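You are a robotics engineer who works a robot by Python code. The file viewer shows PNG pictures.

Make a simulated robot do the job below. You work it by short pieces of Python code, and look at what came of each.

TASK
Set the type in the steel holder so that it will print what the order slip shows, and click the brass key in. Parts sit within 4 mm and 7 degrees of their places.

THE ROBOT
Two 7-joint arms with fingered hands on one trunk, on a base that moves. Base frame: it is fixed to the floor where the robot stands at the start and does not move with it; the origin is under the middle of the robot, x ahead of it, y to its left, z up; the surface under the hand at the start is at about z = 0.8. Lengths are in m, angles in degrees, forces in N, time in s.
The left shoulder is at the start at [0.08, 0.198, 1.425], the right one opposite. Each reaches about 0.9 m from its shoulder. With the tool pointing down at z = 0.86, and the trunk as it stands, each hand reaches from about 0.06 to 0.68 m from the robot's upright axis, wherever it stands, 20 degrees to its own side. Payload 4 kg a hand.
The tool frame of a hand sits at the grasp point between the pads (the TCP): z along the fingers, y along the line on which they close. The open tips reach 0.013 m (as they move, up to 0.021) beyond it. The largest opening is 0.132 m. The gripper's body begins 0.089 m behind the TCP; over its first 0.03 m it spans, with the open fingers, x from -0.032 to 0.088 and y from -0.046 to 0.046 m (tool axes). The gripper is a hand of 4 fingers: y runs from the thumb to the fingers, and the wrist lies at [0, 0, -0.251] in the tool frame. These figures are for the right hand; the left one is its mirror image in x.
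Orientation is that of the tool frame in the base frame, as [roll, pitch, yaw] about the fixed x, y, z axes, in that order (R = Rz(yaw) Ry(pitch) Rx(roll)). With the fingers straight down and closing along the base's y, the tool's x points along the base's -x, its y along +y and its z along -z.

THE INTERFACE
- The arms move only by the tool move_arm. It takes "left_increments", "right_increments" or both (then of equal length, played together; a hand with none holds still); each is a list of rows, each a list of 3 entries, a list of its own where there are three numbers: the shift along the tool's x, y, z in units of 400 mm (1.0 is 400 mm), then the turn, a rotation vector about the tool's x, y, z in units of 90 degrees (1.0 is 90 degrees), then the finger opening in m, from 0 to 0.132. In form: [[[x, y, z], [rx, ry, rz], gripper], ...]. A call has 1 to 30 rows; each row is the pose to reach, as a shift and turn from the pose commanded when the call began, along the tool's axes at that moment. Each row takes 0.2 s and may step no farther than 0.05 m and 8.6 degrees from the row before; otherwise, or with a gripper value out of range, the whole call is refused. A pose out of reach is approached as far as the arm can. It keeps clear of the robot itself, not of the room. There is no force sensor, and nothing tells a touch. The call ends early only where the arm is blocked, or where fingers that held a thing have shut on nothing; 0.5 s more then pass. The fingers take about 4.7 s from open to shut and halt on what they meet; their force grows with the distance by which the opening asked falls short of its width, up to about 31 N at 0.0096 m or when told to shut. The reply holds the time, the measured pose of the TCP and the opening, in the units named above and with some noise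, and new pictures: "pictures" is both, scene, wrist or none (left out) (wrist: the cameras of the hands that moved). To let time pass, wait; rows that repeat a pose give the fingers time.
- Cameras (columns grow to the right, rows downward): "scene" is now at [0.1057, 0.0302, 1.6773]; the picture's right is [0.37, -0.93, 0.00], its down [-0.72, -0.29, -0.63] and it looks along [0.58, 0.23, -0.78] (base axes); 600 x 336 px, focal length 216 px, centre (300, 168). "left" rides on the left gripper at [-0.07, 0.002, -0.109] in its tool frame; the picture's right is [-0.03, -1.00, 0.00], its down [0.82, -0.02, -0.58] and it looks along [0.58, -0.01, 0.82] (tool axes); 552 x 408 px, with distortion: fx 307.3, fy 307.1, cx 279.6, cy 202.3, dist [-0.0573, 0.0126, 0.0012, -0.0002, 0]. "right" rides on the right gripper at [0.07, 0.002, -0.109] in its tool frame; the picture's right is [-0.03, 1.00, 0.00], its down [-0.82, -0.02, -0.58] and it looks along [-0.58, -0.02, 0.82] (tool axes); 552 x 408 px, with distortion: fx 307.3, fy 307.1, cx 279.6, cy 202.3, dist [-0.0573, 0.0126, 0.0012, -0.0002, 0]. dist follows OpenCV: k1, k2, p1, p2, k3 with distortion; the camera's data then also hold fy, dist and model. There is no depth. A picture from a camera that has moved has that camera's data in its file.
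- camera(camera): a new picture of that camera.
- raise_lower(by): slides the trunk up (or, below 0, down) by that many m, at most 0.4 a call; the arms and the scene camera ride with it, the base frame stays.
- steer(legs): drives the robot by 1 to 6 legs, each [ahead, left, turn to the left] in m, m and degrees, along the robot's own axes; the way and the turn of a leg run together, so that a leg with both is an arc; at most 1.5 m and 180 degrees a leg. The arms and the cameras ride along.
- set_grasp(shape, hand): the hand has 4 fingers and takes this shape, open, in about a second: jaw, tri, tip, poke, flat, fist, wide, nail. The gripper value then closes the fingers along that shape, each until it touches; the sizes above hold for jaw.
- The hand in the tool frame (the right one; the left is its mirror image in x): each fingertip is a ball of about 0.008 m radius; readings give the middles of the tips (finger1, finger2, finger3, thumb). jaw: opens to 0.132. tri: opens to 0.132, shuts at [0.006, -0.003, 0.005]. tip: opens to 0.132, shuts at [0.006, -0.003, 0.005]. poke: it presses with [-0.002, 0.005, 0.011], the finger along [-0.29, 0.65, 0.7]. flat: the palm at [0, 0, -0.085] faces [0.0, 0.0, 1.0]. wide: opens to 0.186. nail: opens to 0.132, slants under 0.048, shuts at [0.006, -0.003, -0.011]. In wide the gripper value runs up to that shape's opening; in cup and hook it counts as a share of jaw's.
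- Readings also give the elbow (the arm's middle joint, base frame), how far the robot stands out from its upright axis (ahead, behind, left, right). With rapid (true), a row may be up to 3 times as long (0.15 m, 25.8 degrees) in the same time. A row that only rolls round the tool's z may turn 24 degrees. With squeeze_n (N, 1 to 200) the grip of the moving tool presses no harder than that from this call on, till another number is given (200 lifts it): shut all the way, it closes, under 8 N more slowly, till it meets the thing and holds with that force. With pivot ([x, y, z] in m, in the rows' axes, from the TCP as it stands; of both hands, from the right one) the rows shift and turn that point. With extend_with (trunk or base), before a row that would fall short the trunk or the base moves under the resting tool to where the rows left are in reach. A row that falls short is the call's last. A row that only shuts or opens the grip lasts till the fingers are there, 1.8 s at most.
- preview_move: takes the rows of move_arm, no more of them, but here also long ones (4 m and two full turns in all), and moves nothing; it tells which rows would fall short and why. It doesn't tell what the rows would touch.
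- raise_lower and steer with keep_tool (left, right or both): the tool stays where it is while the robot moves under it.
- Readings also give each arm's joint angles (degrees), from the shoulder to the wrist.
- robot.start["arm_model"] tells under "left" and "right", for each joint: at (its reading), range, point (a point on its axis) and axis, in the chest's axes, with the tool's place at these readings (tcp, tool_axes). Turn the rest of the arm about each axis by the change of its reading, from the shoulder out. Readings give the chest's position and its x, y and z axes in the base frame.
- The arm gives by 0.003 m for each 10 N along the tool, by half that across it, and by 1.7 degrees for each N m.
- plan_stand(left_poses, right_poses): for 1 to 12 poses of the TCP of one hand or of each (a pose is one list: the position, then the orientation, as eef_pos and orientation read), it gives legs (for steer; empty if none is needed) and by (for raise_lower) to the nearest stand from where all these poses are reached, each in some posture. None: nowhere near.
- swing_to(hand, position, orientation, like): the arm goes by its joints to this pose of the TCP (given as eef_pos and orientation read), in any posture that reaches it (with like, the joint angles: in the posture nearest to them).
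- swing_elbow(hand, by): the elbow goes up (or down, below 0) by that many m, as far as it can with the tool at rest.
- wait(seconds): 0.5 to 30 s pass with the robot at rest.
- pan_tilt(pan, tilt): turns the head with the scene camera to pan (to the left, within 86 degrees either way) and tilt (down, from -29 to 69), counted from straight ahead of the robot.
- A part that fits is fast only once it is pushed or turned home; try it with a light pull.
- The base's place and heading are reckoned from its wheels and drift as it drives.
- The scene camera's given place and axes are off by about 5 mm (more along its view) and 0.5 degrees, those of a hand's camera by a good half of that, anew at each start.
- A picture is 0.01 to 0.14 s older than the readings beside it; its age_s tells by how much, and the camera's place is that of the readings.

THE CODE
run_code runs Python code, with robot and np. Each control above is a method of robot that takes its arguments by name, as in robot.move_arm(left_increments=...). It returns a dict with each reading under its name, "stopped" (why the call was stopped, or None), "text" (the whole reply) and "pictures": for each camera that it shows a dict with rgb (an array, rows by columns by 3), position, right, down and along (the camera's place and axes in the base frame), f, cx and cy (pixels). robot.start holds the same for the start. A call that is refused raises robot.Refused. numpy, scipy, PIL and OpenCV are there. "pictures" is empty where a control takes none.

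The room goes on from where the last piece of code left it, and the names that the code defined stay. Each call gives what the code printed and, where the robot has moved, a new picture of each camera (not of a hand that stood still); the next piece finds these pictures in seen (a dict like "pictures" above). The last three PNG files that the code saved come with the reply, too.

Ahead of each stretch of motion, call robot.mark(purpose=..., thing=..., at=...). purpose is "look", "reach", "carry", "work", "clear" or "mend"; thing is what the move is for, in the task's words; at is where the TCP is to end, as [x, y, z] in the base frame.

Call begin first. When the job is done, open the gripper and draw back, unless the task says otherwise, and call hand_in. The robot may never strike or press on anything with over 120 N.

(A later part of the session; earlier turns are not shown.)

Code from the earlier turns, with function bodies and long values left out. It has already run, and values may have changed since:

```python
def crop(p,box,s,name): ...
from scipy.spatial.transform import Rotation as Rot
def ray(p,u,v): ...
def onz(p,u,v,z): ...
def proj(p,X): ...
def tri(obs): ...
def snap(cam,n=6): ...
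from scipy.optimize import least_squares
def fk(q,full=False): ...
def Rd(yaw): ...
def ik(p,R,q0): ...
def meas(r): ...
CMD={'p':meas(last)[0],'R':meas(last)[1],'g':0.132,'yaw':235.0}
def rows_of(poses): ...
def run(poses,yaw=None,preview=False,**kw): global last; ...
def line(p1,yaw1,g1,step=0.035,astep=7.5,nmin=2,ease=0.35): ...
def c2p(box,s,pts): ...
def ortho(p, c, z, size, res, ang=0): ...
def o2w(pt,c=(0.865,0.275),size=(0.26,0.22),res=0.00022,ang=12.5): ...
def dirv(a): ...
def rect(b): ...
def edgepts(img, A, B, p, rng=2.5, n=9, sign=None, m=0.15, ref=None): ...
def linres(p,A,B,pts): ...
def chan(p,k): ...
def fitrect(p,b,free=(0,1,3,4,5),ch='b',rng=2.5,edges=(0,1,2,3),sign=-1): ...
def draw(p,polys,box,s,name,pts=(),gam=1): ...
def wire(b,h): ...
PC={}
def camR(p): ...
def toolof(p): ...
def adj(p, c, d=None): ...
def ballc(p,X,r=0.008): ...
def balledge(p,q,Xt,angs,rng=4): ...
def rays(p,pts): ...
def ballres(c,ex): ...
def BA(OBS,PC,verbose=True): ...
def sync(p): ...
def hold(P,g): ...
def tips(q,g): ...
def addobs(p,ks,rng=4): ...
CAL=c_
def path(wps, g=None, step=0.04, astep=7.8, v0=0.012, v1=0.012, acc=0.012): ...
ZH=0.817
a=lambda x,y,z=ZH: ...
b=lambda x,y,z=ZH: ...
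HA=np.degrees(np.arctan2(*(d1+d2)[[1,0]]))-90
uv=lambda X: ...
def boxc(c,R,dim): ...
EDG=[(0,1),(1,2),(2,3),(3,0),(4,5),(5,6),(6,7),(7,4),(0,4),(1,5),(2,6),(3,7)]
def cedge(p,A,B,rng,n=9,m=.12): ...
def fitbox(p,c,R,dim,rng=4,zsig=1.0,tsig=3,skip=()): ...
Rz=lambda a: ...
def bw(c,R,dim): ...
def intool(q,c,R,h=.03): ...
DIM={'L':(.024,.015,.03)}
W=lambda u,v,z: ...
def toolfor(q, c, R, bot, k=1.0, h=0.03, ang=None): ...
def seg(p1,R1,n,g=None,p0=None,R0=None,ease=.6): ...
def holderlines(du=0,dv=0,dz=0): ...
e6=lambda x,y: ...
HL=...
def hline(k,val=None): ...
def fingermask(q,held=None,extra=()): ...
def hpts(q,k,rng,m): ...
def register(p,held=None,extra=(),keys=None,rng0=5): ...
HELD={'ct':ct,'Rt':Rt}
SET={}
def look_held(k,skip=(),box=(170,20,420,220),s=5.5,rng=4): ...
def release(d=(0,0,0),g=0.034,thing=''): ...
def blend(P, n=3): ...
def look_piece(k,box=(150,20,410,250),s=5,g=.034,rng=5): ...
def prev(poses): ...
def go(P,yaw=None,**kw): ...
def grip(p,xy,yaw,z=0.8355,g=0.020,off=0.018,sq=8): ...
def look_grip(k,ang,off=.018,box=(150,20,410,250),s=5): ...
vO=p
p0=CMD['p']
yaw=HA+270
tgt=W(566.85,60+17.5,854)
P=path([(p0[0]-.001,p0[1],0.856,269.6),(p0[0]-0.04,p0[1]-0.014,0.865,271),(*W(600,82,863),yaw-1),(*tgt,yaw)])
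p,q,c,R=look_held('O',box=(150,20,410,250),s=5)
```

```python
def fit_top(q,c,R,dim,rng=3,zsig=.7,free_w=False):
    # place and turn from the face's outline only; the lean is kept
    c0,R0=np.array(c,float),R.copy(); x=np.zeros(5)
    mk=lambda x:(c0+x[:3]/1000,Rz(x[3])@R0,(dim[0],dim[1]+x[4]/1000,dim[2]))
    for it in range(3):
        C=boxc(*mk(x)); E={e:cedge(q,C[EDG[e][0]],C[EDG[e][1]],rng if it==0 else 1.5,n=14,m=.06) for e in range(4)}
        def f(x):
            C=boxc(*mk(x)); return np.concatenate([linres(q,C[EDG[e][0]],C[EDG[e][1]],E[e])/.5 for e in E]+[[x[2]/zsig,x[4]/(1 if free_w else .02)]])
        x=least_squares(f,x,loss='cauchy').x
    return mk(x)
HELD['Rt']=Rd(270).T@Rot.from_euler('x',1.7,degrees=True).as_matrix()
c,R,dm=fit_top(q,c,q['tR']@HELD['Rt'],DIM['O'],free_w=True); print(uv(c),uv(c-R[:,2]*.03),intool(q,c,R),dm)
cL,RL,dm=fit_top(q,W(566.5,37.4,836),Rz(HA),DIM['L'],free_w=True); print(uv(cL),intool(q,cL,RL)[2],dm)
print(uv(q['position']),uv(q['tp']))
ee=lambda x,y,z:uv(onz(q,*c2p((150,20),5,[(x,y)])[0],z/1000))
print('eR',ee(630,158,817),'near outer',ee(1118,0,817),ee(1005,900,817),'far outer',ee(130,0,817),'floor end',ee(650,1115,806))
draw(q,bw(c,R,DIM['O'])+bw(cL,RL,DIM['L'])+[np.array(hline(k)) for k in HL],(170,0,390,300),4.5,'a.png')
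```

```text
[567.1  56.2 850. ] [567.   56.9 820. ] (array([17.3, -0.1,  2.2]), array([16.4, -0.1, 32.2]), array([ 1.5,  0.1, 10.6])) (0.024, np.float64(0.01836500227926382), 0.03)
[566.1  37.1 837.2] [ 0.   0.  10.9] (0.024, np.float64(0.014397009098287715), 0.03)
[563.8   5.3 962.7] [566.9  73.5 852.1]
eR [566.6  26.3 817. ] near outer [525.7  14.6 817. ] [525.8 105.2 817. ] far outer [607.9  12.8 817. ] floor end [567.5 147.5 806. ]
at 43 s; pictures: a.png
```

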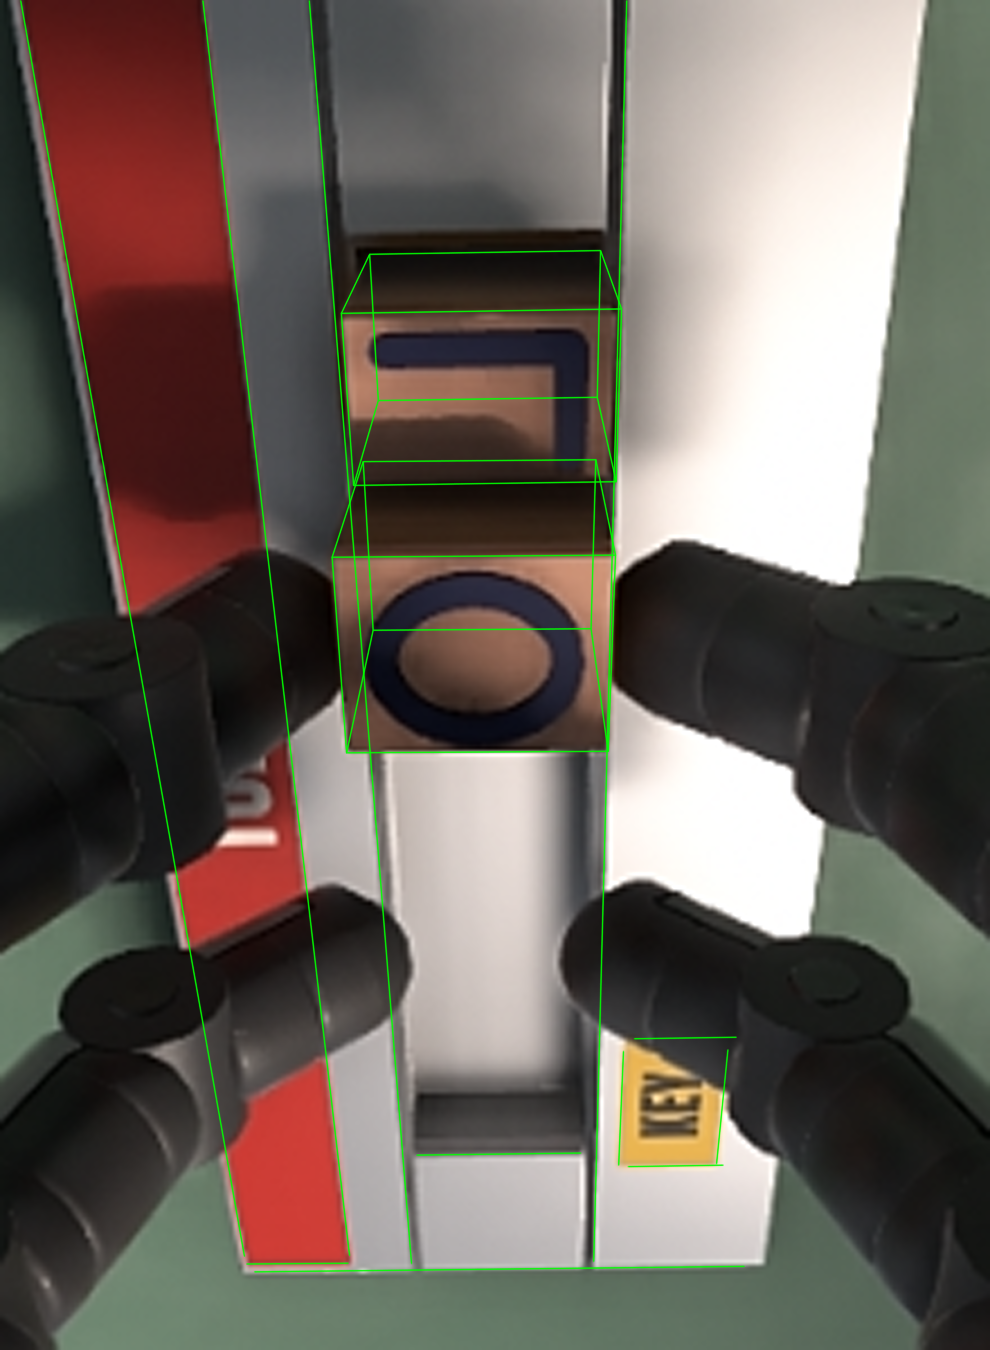

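```python
HL['N']=('u',525.75,2,173)
DIM['L']=(.024,.0145,.03); DIM['O']=(.024,.0184,.03)
HELD.update(ct=q['tR'].T@(c-q['tp']),Rt=q['tR'].T@R)
def wallv(q):
    P=cedge(q,W(556,26,817),W(578,26,817),3,n=10); 
    return np.median([uv(onz(q,*x,ZH))[1] for x in P]) if len(P)>3 else np.nan
def look_held(k,box=(160,0,400,230),s=5.5,rng=3,refit=True):
    p=snap('right'); q=adj(p,CAL)
    c,R,_=fit_top(q,q['tp']+q['tR']@HELD['ct'],q['tR']@HELD['Rt'],DIM[k],rng=rng)
    ct,Rt=q['tR'].T@(c-q['tp']),q['tR'].T@R; HELD.update(ct=ct,Rt=Rt)
    q,E2=register(p,held=boxc(c,R,DIM[k]),extra=[boxc(*SET[j],DIM[j]) for j in SET],rng0=6)
    c,R=q['tp']+q['tR']@ct,q['tR']@Rt
    print('top',uv(c),'bottom',uv(c-R[:,2]*DIM[k][2]),intool(q,c,R,DIM[k][2]),'end block edge',wallv(q))
    for j in SET:
        if proj(q,boxc(*SET[j],DIM[j])[:4])[:,1].min()>4:
            cj,Rj,dm=fit_top(q,*SET[j],DIM[j],rng=3,free_w=True); print('  ',j,uv(cj),intool(q,cj,Rj)[2],round(dm[1]*1000,1))
    draw(q,bw(c,R,DIM[k])+holderlines()[:4]+sum([bw(*SET[j],DIM[j])[:4] for j in SET],[]),box,s,'a.png',gam=.75); draw(q,[],box,s,'b.png',gam=.75)
    CMD['p'],CMD['R']=q['tp'],q['tR']
    return p,q,c,R
CMD['p'],CMD['R']=q['tp'],q['tR']
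def through(q,c,R,pts,k=.7,h=.03):
    P=[];p0,R0=CMD['p'],CMD['R']
    for u,v,z,n in pts:
        p1,R1=toolfor(q,c,R,W(u,v,z),k=k,h=h); P+=seg(p1,R1,n,p0=p0,R0=R0,ease=0); p0,R0=p1,R1
    return P
r=go(through(q,c,R,[(566.85,56.3,818,1),(566.85,55.5,808,3),(566.85,52.2,807,3),(566.85,52.2,806,1)]))
SET['L']=(W(566.5,35.3,836.5),Rz(HA))
p,q,c,R=look_held('O')
```

```text
t 44.7 n 8 stopped None pos [0.5417 0.1807 0.8392] err mm [-0.3  2.   1.4] rot err [ 0.3  -0.19 -0.14] gap 0.0193 q [-11.5, -48.0, 40.5, 111.8, 130.3, 132.9, 5.4] chest [0.255, 0.0555, 1.3338]
["right joints allow a turn about the tool's z of: [170.0, -180.0]"] [[0.0184, 0.019, 0.0062], [-0.0183, 0.0154, 0.0041], [-0.0179, -0.016, 0.0052], [0.0183, -0.0192, 0.0061]] [0.4175, -0.0915, 1.0494]
reg [-0.47 -2.99 -2.09  0.05  0.03  0.01] n 105 med 0.12
top [567.6  51.5 836.6] bottom [567.6  51.8 806.6] (array([17.1,  0.1,  1.9]), array([16.2,  0. , 31.9]), array([ 0.6, -0.1, 10.8])) end block edge 25.8
   L [566.4  35.6 834.7] [ 0.  0. 11.] 14.6
at 45 s; pictures: scene, right, a.png, b.png
```

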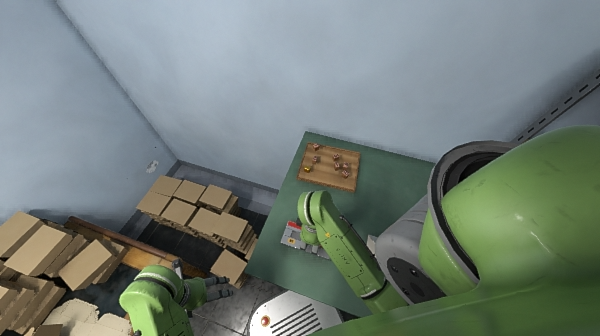

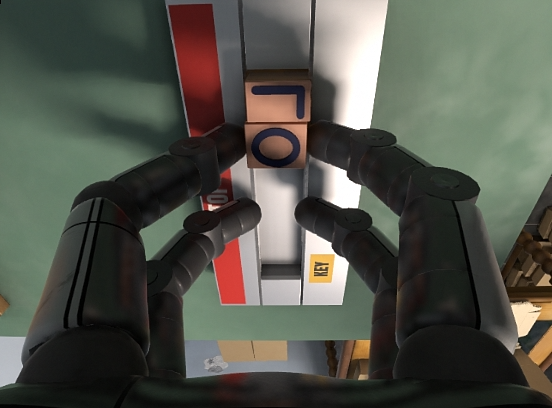

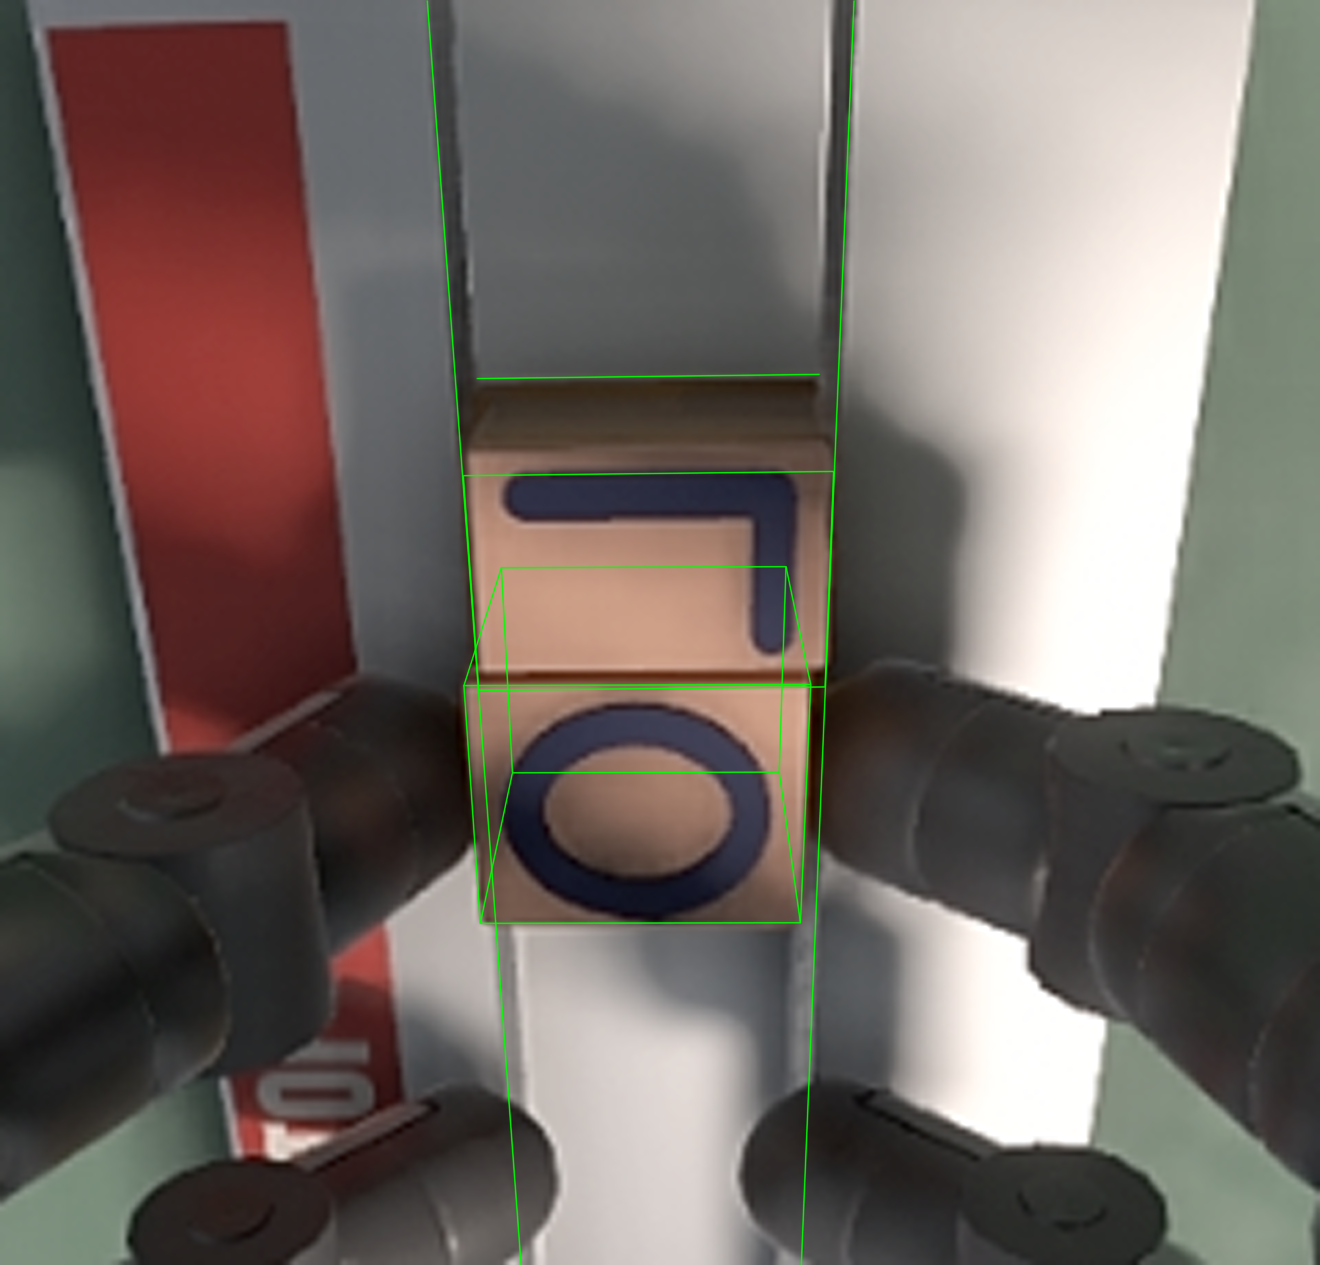

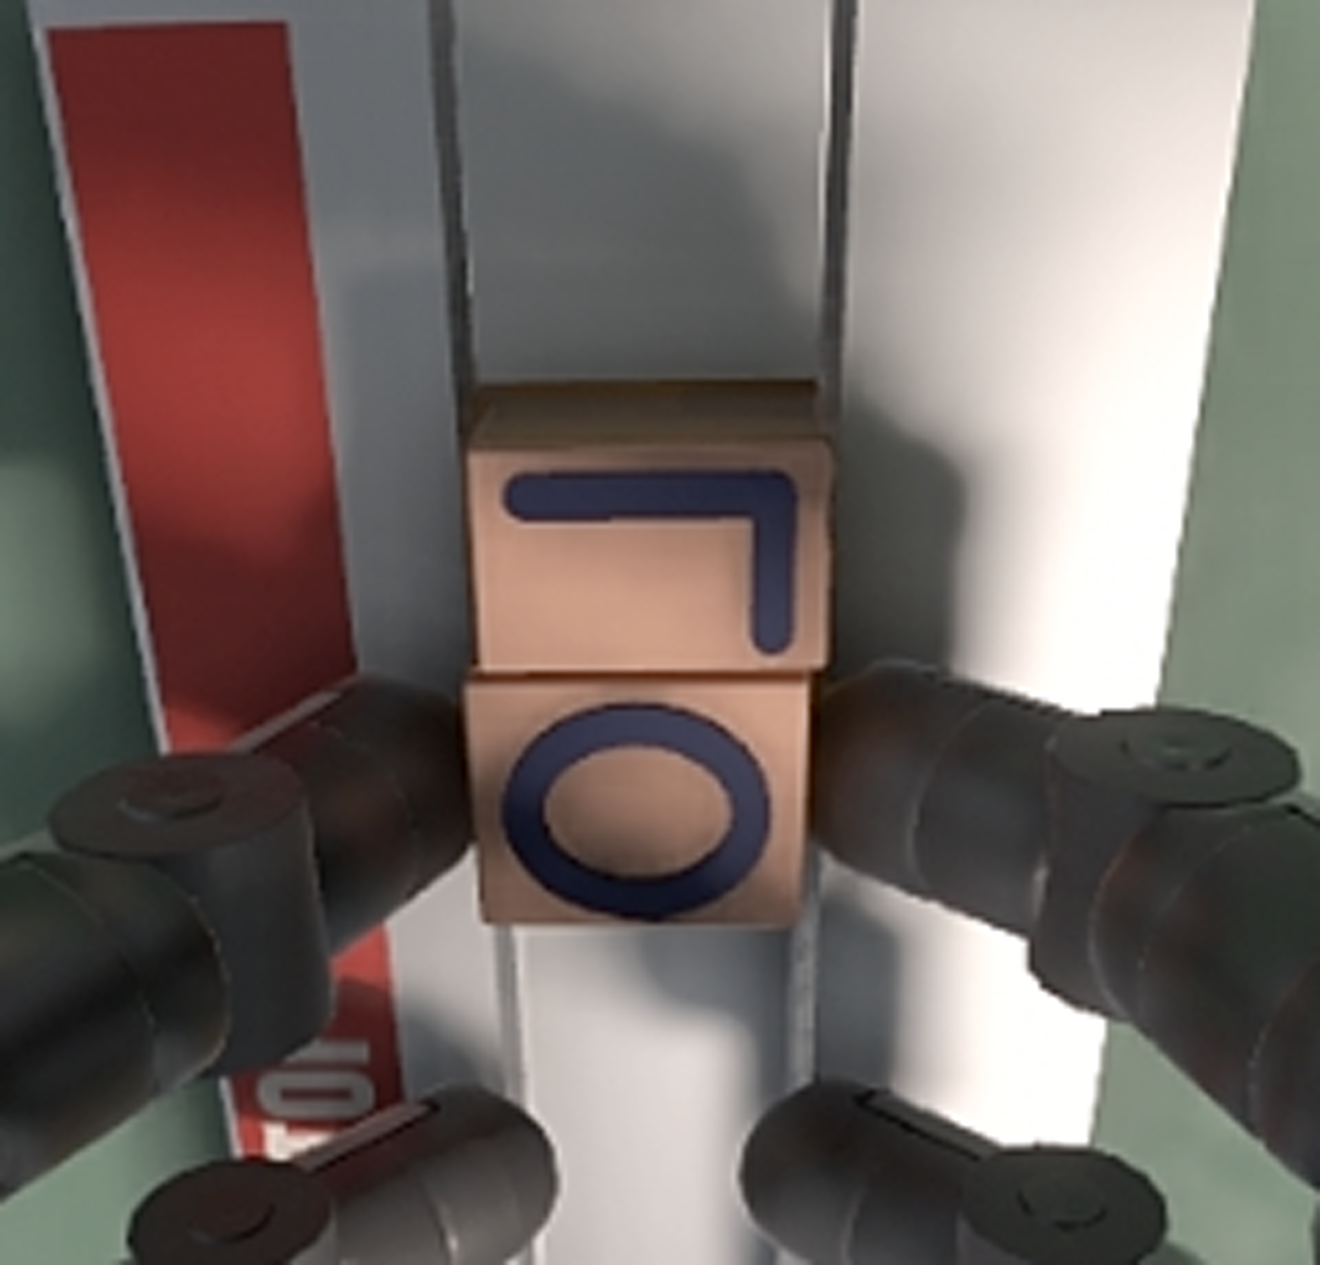

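```python
def letgo(thing,g=0.036,up=0.024,dz=0):
    p0,R0=CMD['p']+[0,0,dz],CMD['R']
    robot.mark(purpose="clear",thing=thing,at=[float(x) for x in p0+[0,0,up]])
    P=([(p0,R0,CMD['g'])] if dz else [])+[(p0,R0,g)]+[(p0+[0,0,up*s],R0,g) for s in(.12,.35,.67,1)]
    return go(P)
SET['L']=(W(566.4,34.4,836),Rz(HA)); SET['O']=(W(567.3,51.5,836),Rz(HA))
r=letgo('type O')
def look_set(box=(160,0,400,230),s=5.5):
    p=snap('right'); q,E=register(p,extra=[boxc(*SET[j],DIM[j]) for j in SET],rng0=7)
    draw(q,holderlines()[:4]+sum([bw(*SET[j],DIM[j])[:4] for j in SET],[]),box,s,'a.png',gam=.75); print(uv(q['tp']))
    return p,q
p,q=look_set()
```

```text
t 47.0 n 5 stopped None pos [0.541  0.1813 0.8634] err mm [-2.1  3.1  1.3] rot err [ 0.13 -0.08  0.05] gap 0.0384 q [-11.3, -50.7, 45.6, 112.7, 126.0, 139.0, 0.9] chest [0.2551, 0.0554, 1.3338]
["right joints allow a turn about the tool's z of: [190.0, -180.0]"] [[0.0183, 0.0268, 0.0048], [-0.0181, 0.0258, 0.0042], [-0.0178, -0.0262, 0.0053], [0.0181, -0.0265, 0.0049]] [0.4197, -0.0904, 1.0564]
reg [ 0.89 -2.24 -0.61  0.    0.02 -0.  ] n 150 med 0.115
[567.5  67.9 863.3]
at 47 s; pictures: scene, right, a.png
```

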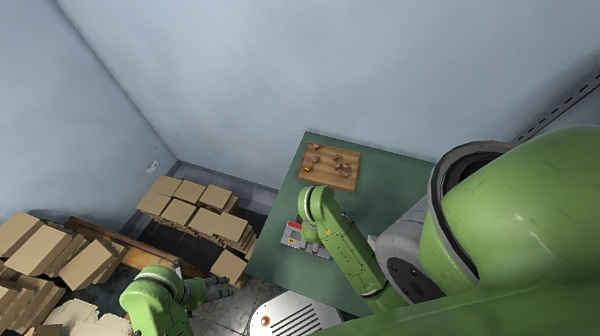

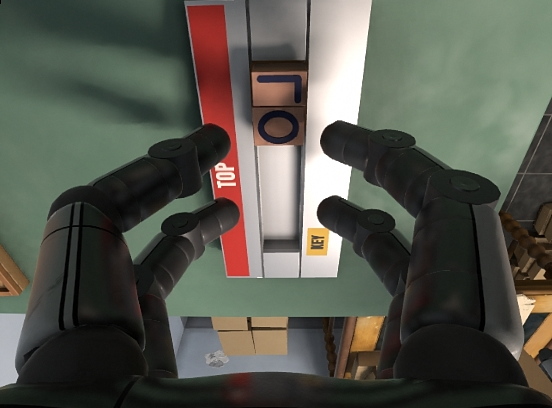

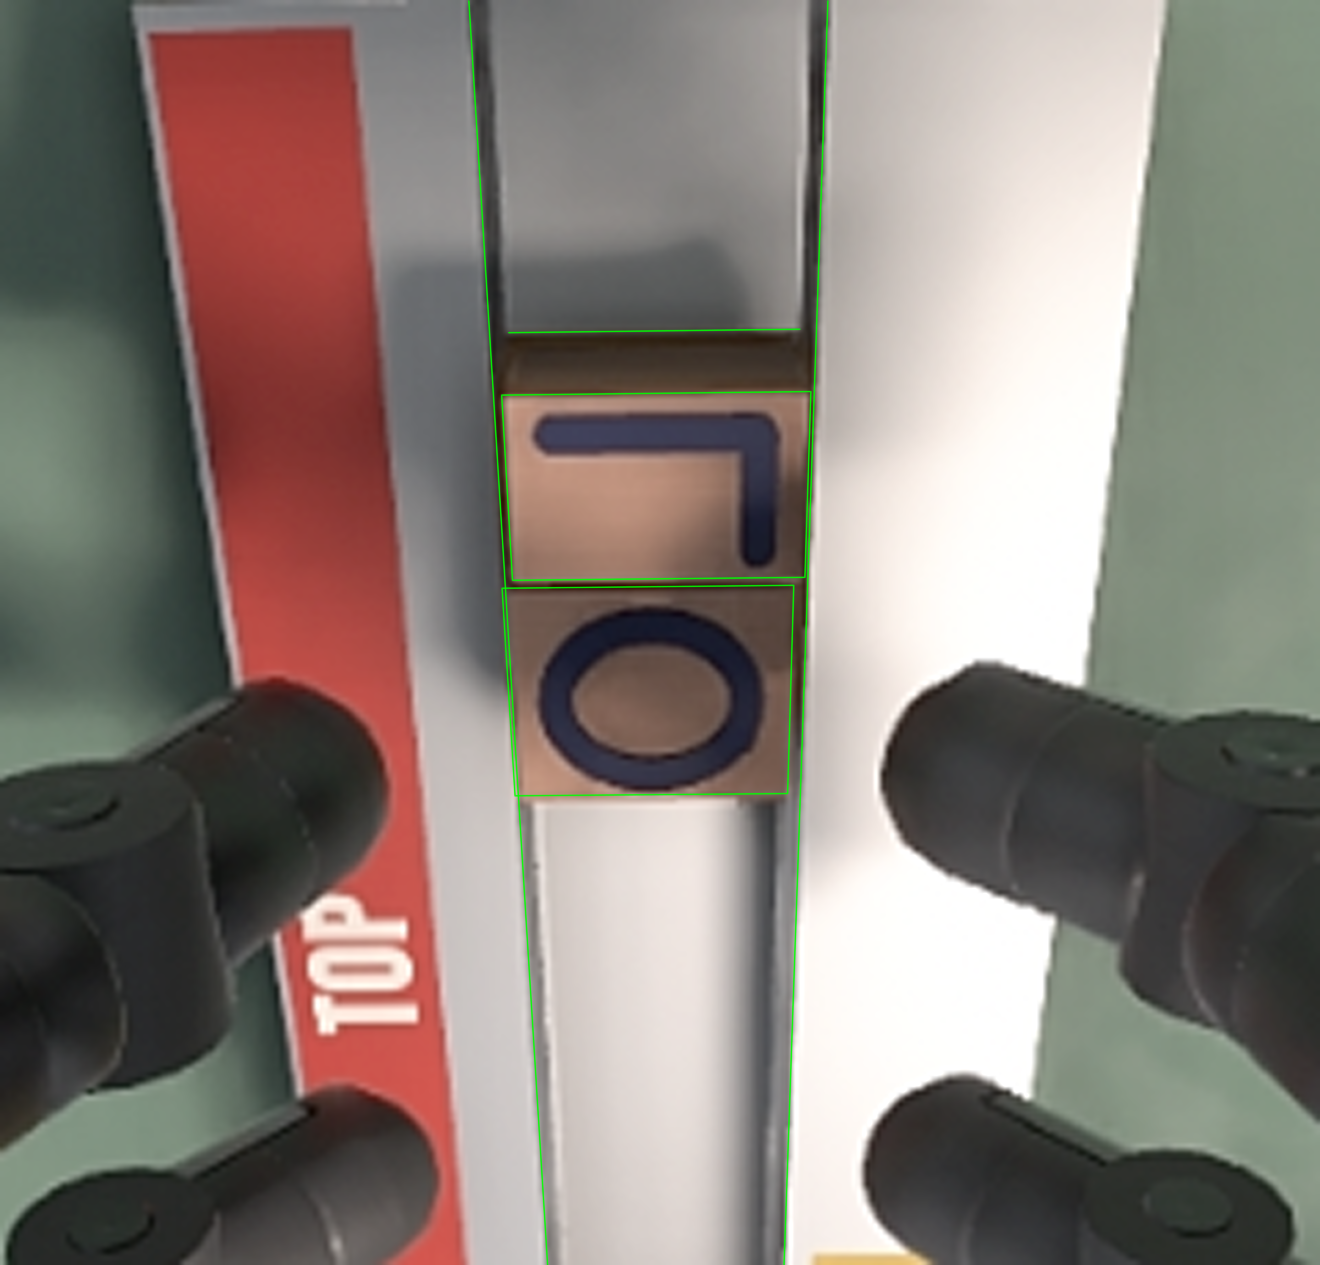

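```python
SET['O']=(W(567.2,51.8,836),Rz(HA))
def reach(k,yaw,p,off=.018,g=0.034,z=0.860):
    sync(p); tgt=np.r_[PC[k][:2],z]-off*dirv(yaw); p0=CMD['p']; y0=CMD['yaw']
    robot.mark(purpose="reach",thing=('brass key' if k=='K' else 'type '+k),at=[float(tgt[0]),float(tgt[1]),0.836])
    mid=lambda s:(*(p0+(tgt-p0)*s)[:2],0.866,y0+(yaw-y0)*s)
    return go(blend(path([mid(.2),mid(.8),(*tgt,yaw)],g=g,v0=.01,v1=.008,acc=.01),4),yaw)
r=reach('T',PC['T'][3]+270,p)
def look_piece(k,box=(150,20,410,250),s=5,g=.034,rng=6):
    p=snap('right'); q=adj(p,CAL)
    b0=PC[k].copy(); b0[2]=.836; b0[4:]=DIM[k][:2]
    b,E,e=fitrect(q,b0,free=(0,1,3),rng=rng,ch='y' if k=='K' else 'b')
    c,R,dm=fit_top(q,b[:3],Rz(b[3]),DIM[k],rng=2,zsig=.4,free_w=True)
    print(k,c,intool(q,c,R),dm,'tcp',q['tp'])
    draw(q,bw(c,R,dm)+tips(q,g),box,s,'a.png',gam=.75)
    return p,q,c,R
p,q,c,R=look_piece('T')
```

```text
t 50.3 n 14 stopped None pos [0.9187 0.374  0.8584] err mm [ 0.3  3.5 -1.6] rot err [-0.27 -0.07  0.17] gap 0.0344 q [16.1, 46.2, 7.9, 35.9, 144.4, 109.6, 34.8] chest [0.257, 0.0581, 1.3328]
["right joints allow a turn about the tool's z of: [130.0, -210.0]"] [[0.018, 0.0242, 0.0047], [-0.0175, 0.025, 0.0048], [-0.0177, -0.025, 0.0056], [0.0182, -0.0249, 0.0051]] [0.6784, 0.1841, 1.1502]
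T [0.9109 0.3575 0.8335] (array([17.7, -1.4, 25.4]), array([17.6, -1.3, 55.4]), array([  0. ,   0. , -30.9])) (0.024, np.float64(0.016766107571465964), 0.03) tcp [0.9189 0.3736 0.8588]
at 50 s; pictures: scene, right, a.png
```

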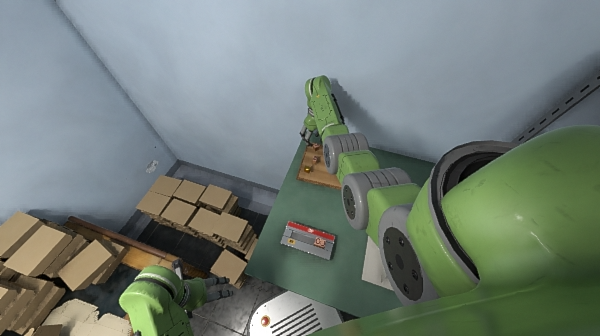

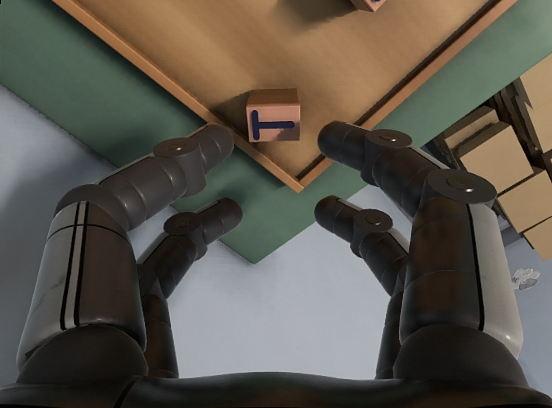

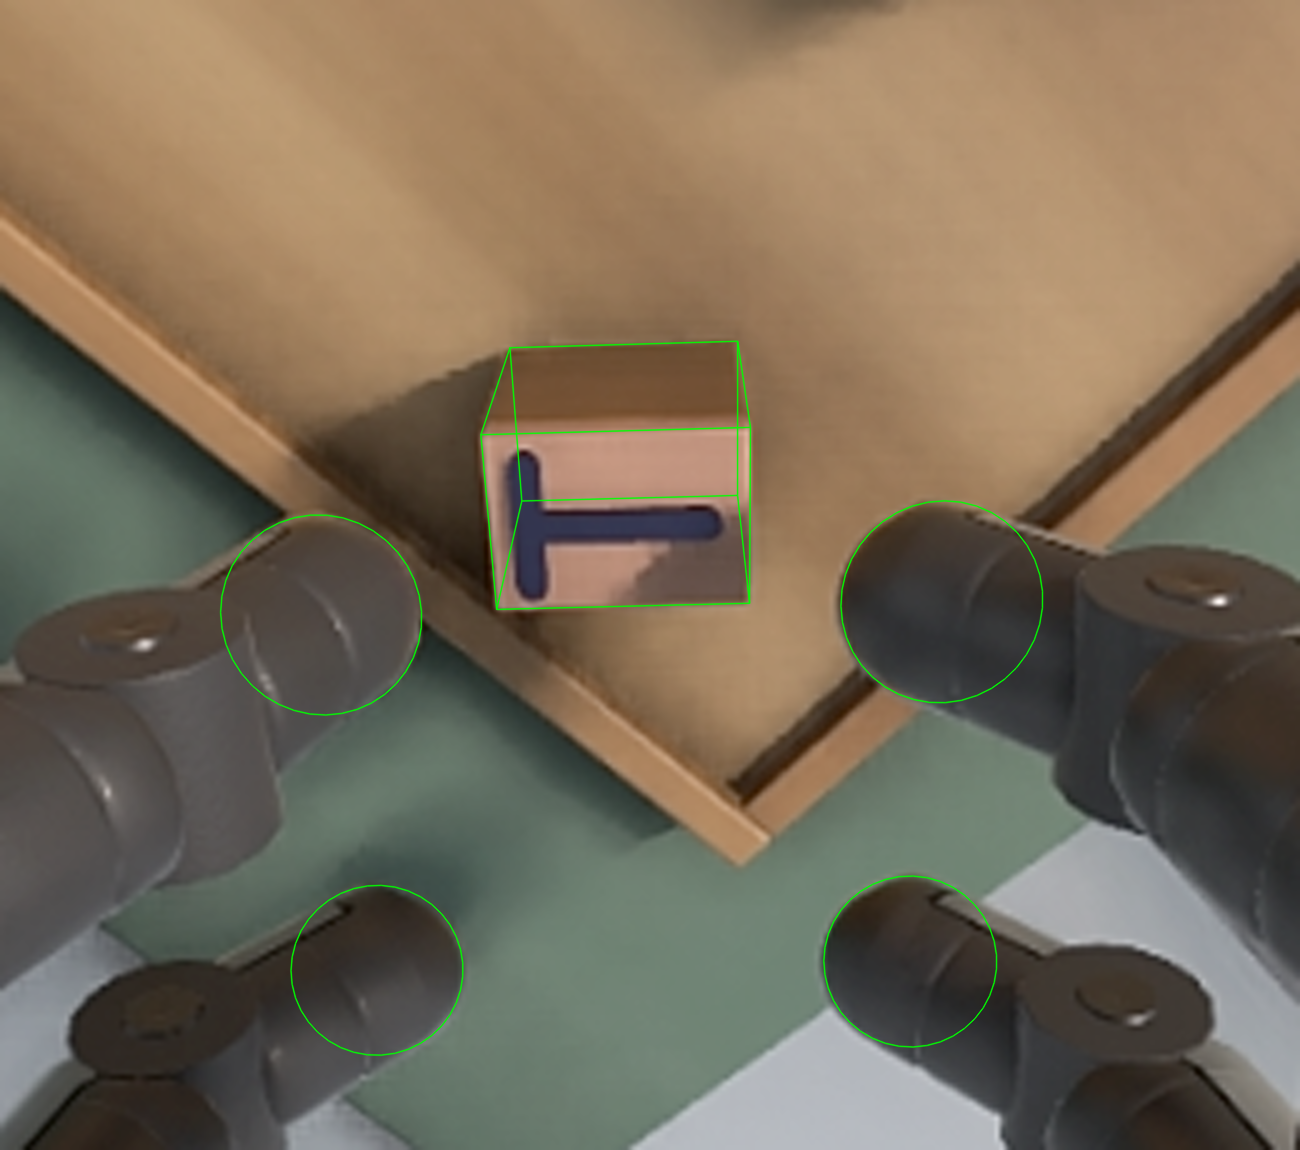

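```python
DIM['T']=(.024,.0165,.03)
sync(p); yaw=239.1; tgt=np.r_[c[:2],0.835]-.018*dirv(yaw)
P=seg(tgt,Rd(yaw),4)+[(tgt,Rd(yaw),.0215)]
r=go(P,yaw,squeeze_n=5)
def look_grip(k,ang,off=.018,box=(150,20,410,250),s=5):
    p=snap('right'); q=adj(p,CAL)
    c,R,_=fit_top(q,q['tp']+q['tR']@np.array([off-.0005,0,.0015]),Rz(ang),DIM[k],rng=3.5)
    c,R,E=fitbox(q,c,R,DIM[k],rng=2.5,zsig=.3,tsig=1.5)
    HELD.update(ct=q['tR'].T@(c-q['tp']),Rt=q['tR'].T@R); print(c,intool(q,c,R),q['tp'])
    draw(q,bw(c,R,DIM[k]),box,s,'a.png',pts=np.concatenate(list(E.values())),gam=.75)
    return p,q,c,R
p,q,c,R=look_grip('T',-30.9)
```

```text
t 53.5 n 5 stopped None pos [0.9174 0.3724 0.8369] err mm [-2.7 -0.6  1.9] rot err [ 0.1   0.17 -0.2 ] gap 0.0204 q [16.5, 48.4, 3.8, 33.4, 147.9, 103.3, 37.4] chest [0.2569, 0.0579, 1.3328]
["right joints allow a turn about the tool's z of: [130.0, -210.0]"] [[0.0182, 0.0189, 0.0043], [-0.0174, 0.0179, 0.0056], [-0.018, -0.0167, 0.0047], [0.0183, -0.0177, 0.0057]] [0.6826, 0.1799, 1.1489]
[0.9087 0.3574 0.8349] (array([17. ,  0.6,  1.3]), array([16.8, -0.4, 31.3]), array([  0.5,  -1.5, -30.8])) [0.918  0.3717 0.8362]
at 54 s; pictures: scene, right, a.png
```

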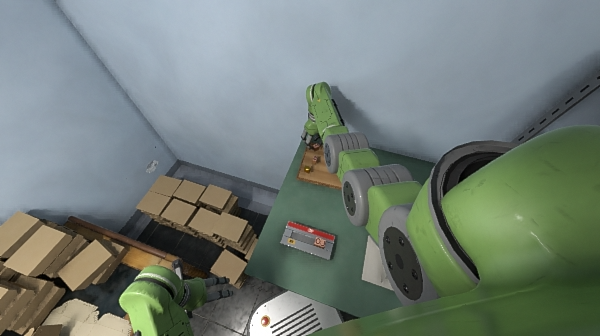

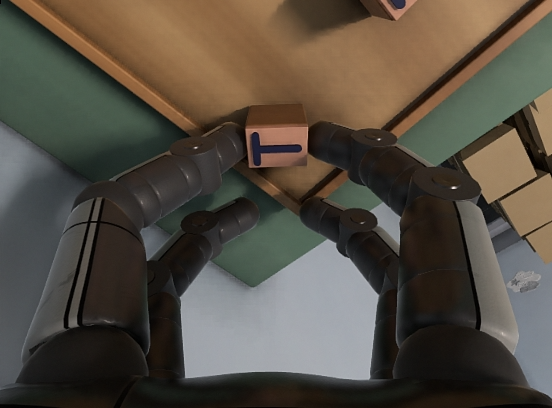

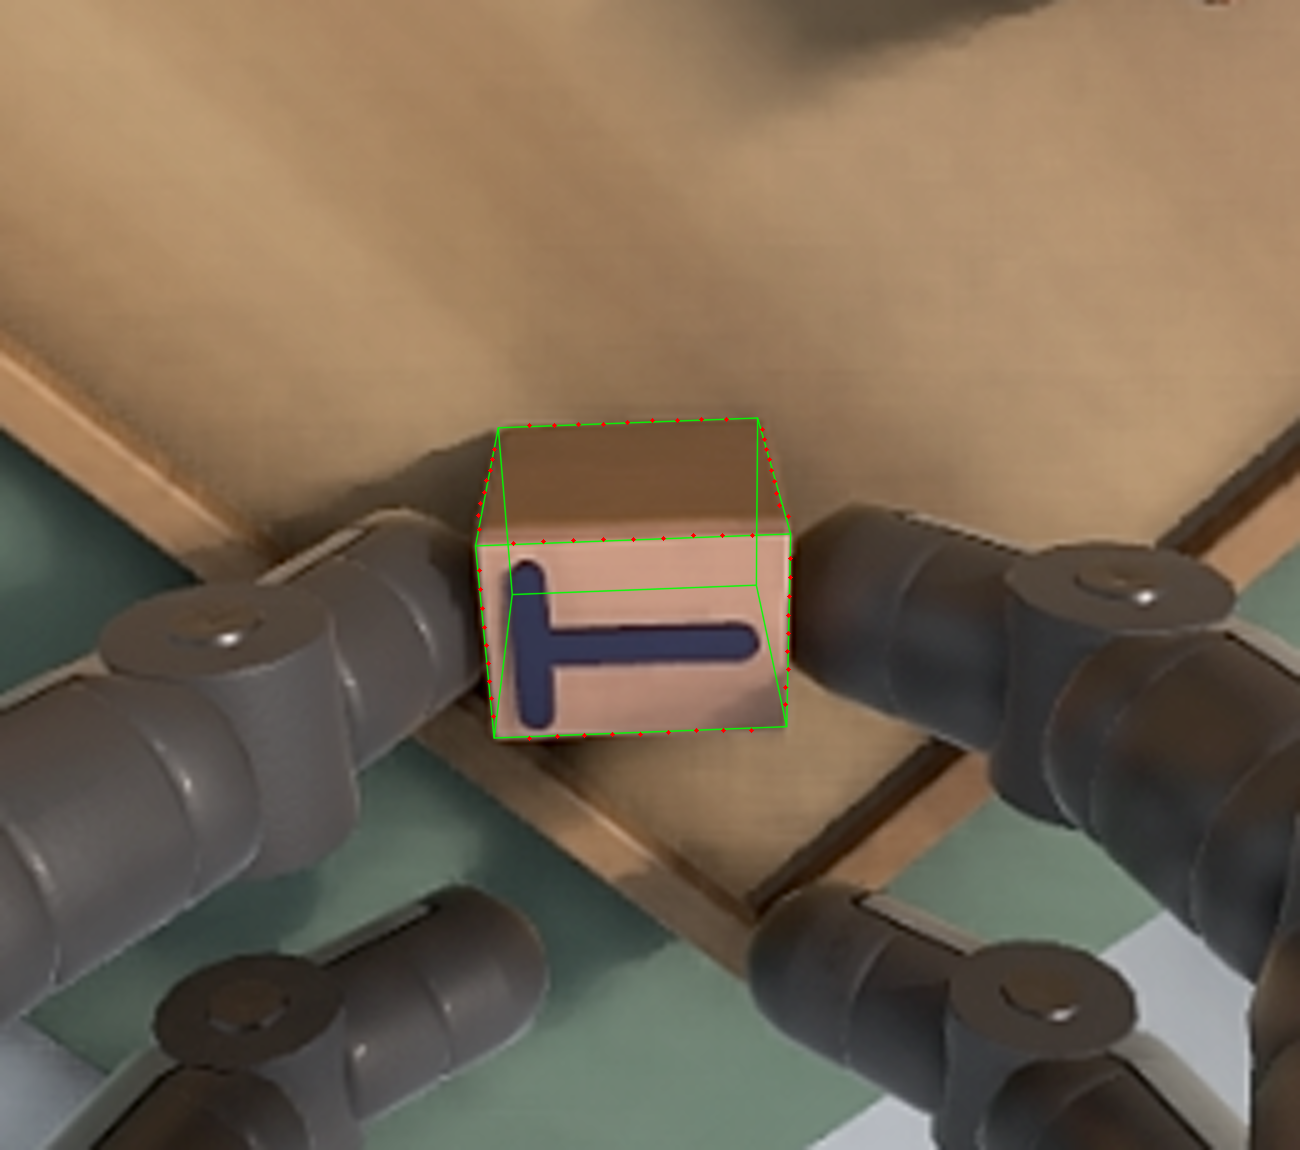

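```python
def carry(k,p,v,off=17.2,zhi=0.879,yaw=None,vend=None):
    sync(p); p0=CMD['p']; y0=CMD['yaw']; yaw=HA+270 if yaw is None else yaw
    tgt=W(567,v+off+4,856)
    robot.mark(purpose="carry",thing=('brass key' if k=='K' else 'type '+k),at=[float(x) for x in W(566.85,(v-7 if vend is None else vend)+off,838)])
    mid=lambda s,z:(*(p0+(tgt-p0)*s)[:2],z,y0+(yaw-y0)*min(1,s/.93))
    P=path([(p0[0],p0[1],zhi-.01,y0),mid(.07,zhi),mid(.4,zhi-.002),mid(.65,.866),mid(.9,.864),(*tgt,yaw)],v0=.008,v1=.006,acc=.009)
    return go(P,yaw)
r=carry('T',p,76.3)
p,q,c,R=look_held('T')
```

```text
t 57.7 n 16 stopped None pos [0.5376 0.2053 0.8541] err mm [ 0.6 -1.1 -1.9] rot err [-0.02 -0.41 -0.17] gap 0.021 q [-14.6, -44.6, 41.8, 110.9, 127.1, 138.1, 5.8] chest [0.2546, 0.0559, 1.3335]
["right joints allow a turn about the tool's z of: [180.0, -190.0]"] [[0.0174, 0.0199, 0.0054], [-0.0174, 0.0179, 0.0056], [-0.0171, -0.0173, 0.0053], [0.0183, -0.0177, 0.0057]] [0.4331, -0.0771, 1.0463]
reg [ 0.87 -2.85 -0.76 -0.    0.02  0.02] n 70 med 0.135
top [567.6  77.3 851.5] bottom [568.8  77.5 821.6] (array([16.9,  0.9,  1.1]), array([16.7, -0.1, 31.1]), array([ 0.4, -2.2, 11.1])) end block edge nan
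   O [566.4  50.8 840. ] [ 0.   0.  11.3] 18.7
at 58 s; pictures: scene, right, a.png, b.png
```

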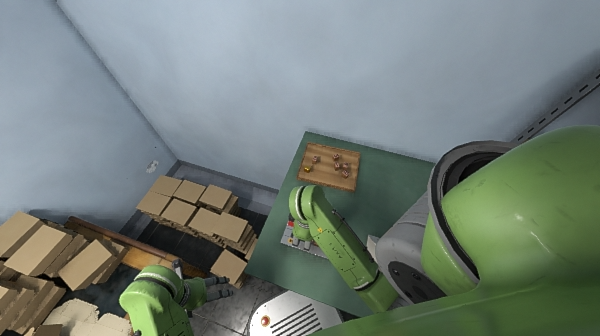

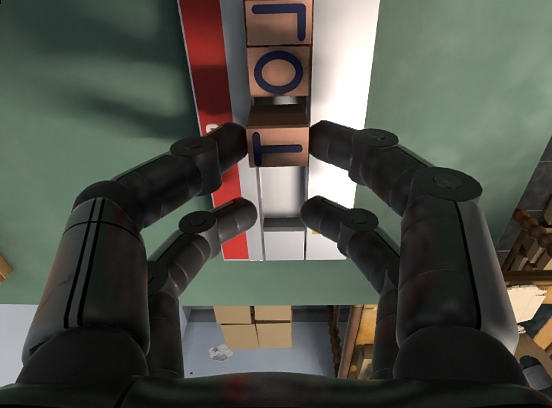

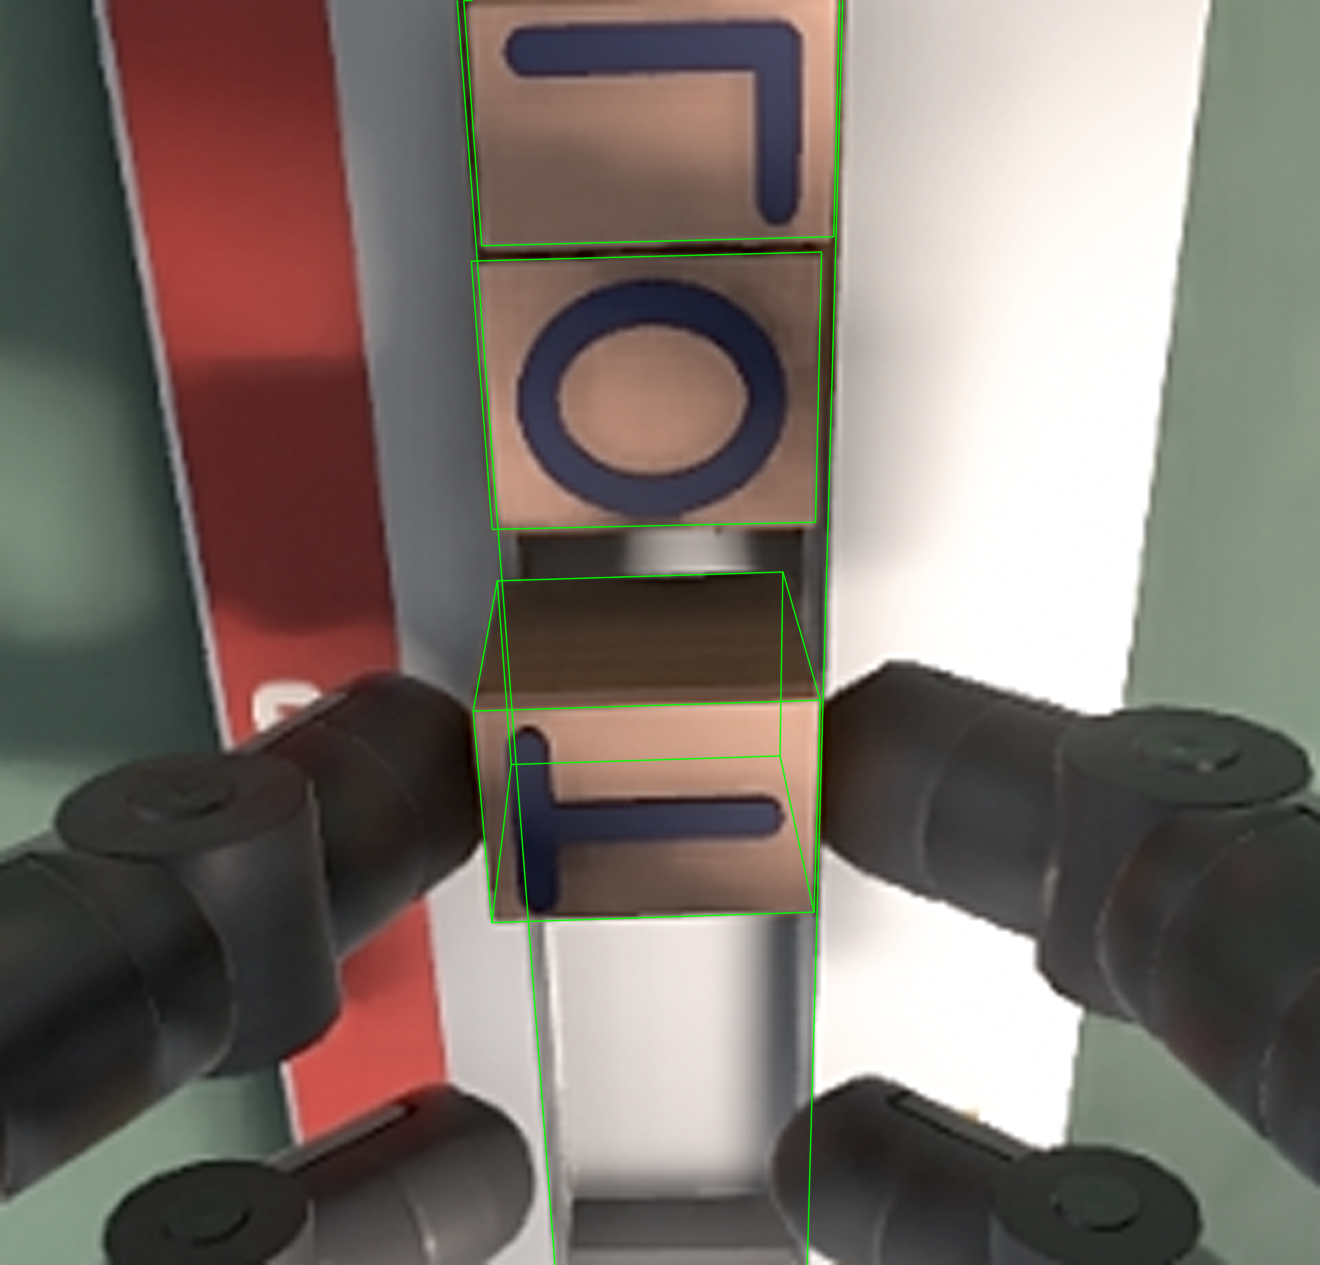

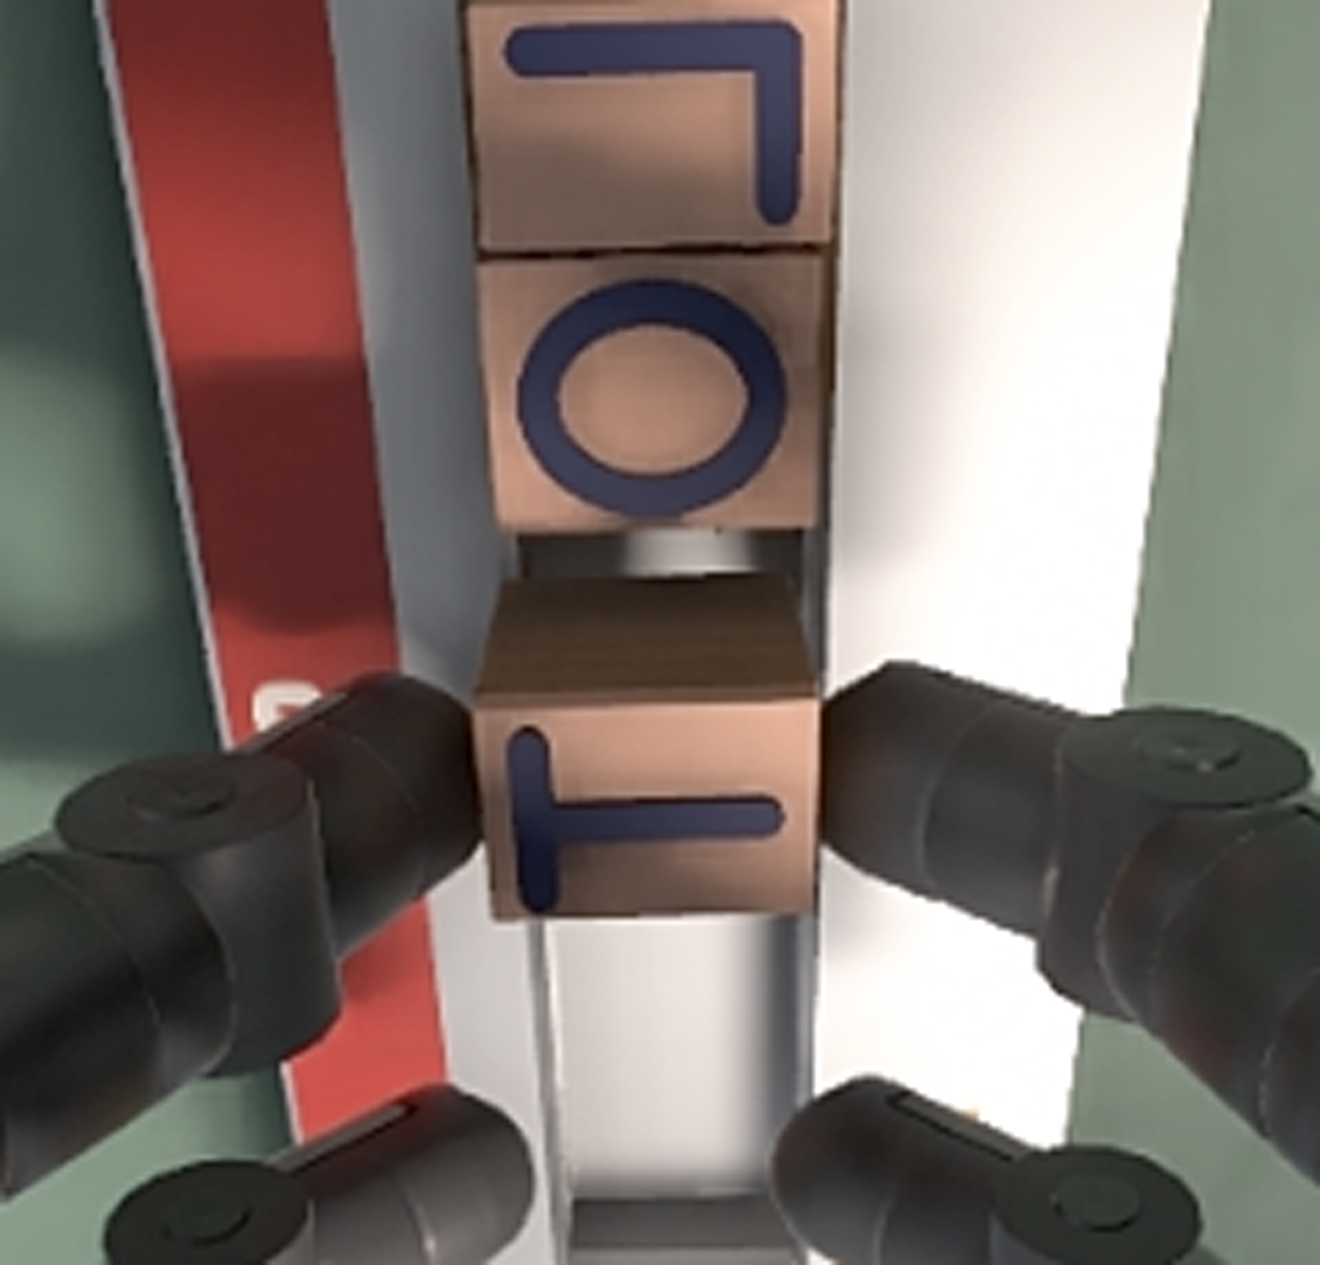

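```python
def refit(k,q,c,R):
    c,R,E=fitbox(q,c,R,DIM[k],rng=3,zsig=.3,tsig=3)
    HELD.update(ct=q['tR'].T@(c-q['tp']),Rt=q['tR'].T@R); print('refit',uv(c),uv(c-R[:,2]*DIM[k][2]),intool(q,c,R)); return c,R
c,R=refit('T',q,c,R)
assert np.abs(intool(q,c,R)[2][:2]).max()<2.5
r=go(through(q,c,R,[(566.85,73.5,819,2),(566.85,71.5,808,3),(566.85,70,806,2)]))
p,q,c,R=look_held('T')
qO=adj(vO,CAL)
for k in '27':
    b,E,e=fitrect(qO,np.r_[PC[k][:2],.835,PC[k][3:]],rng=6); print(k,b,e,fit_top(qO,b[:3],Rz(b[3]),DIM[k],rng=2,zsig=2,free_w=True)[::2])
```

```text
refit [567.7  77.2 851.8] [568.2  77.3 821.8] (array([17. ,  0.8,  0.9]), array([16.9,  0.5, 30.9]), array([ 0.2, -1.1, 11.4]))
t 59.3 n 7 stopped None pos [0.5383 0.198  0.8377] err mm [-1.3  1.8  0.9] rot err [ 0.04 -0.11  0.17] gap 0.0209 q [-13.4, -44.1, 38.5, 111.1, 130.2, 134.2, 7.4] chest [0.2545, 0.0559, 1.3335]
["right joints allow a turn about the tool's z of: [170.0, -190.0]"] [[0.0174, 0.0199, 0.0054], [-0.0174, 0.0179, 0.0056], [-0.0171, -0.0173, 0.0053], [0.0183, -0.0177, 0.0057]] [0.4302, -0.083, 1.0427]
reg [ 1.59 -2.92 -1.55 -0.01  0.02  0.01] n 78 med 0.085
top [566.9  70.7 835.8] bottom [567.1  70.7 805.8] (array([16.6,  0.8,  1. ]), array([16.4,  0.5, 31. ]), array([ 0. , -0.5, 11. ])) end block edge 25.7
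   L [566.3  34.7 836.1] [ 0.   0.  11.4] 14.6
   O [567.   52.1 834.5] [ 0.   0.  11.4] 19.5
2 [  0.9025   0.2591   0.835  142.0464   0.0243   0.0156] 0.24359068820074734 (array([0.9015, 0.2586, 0.8363]), (0.024, np.float64(0.01535436988282725), 0.03))
7 [ 0.862   0.237   0.835  36.9163  0.0238  0.0141] 0.26431621003918926 (array([0.8626, 0.2373, 0.8337]), (0.024, np.float64(0.014233526945277306), 0.03))
at 59 s; pictures: scene, right, a.png, b.png
```

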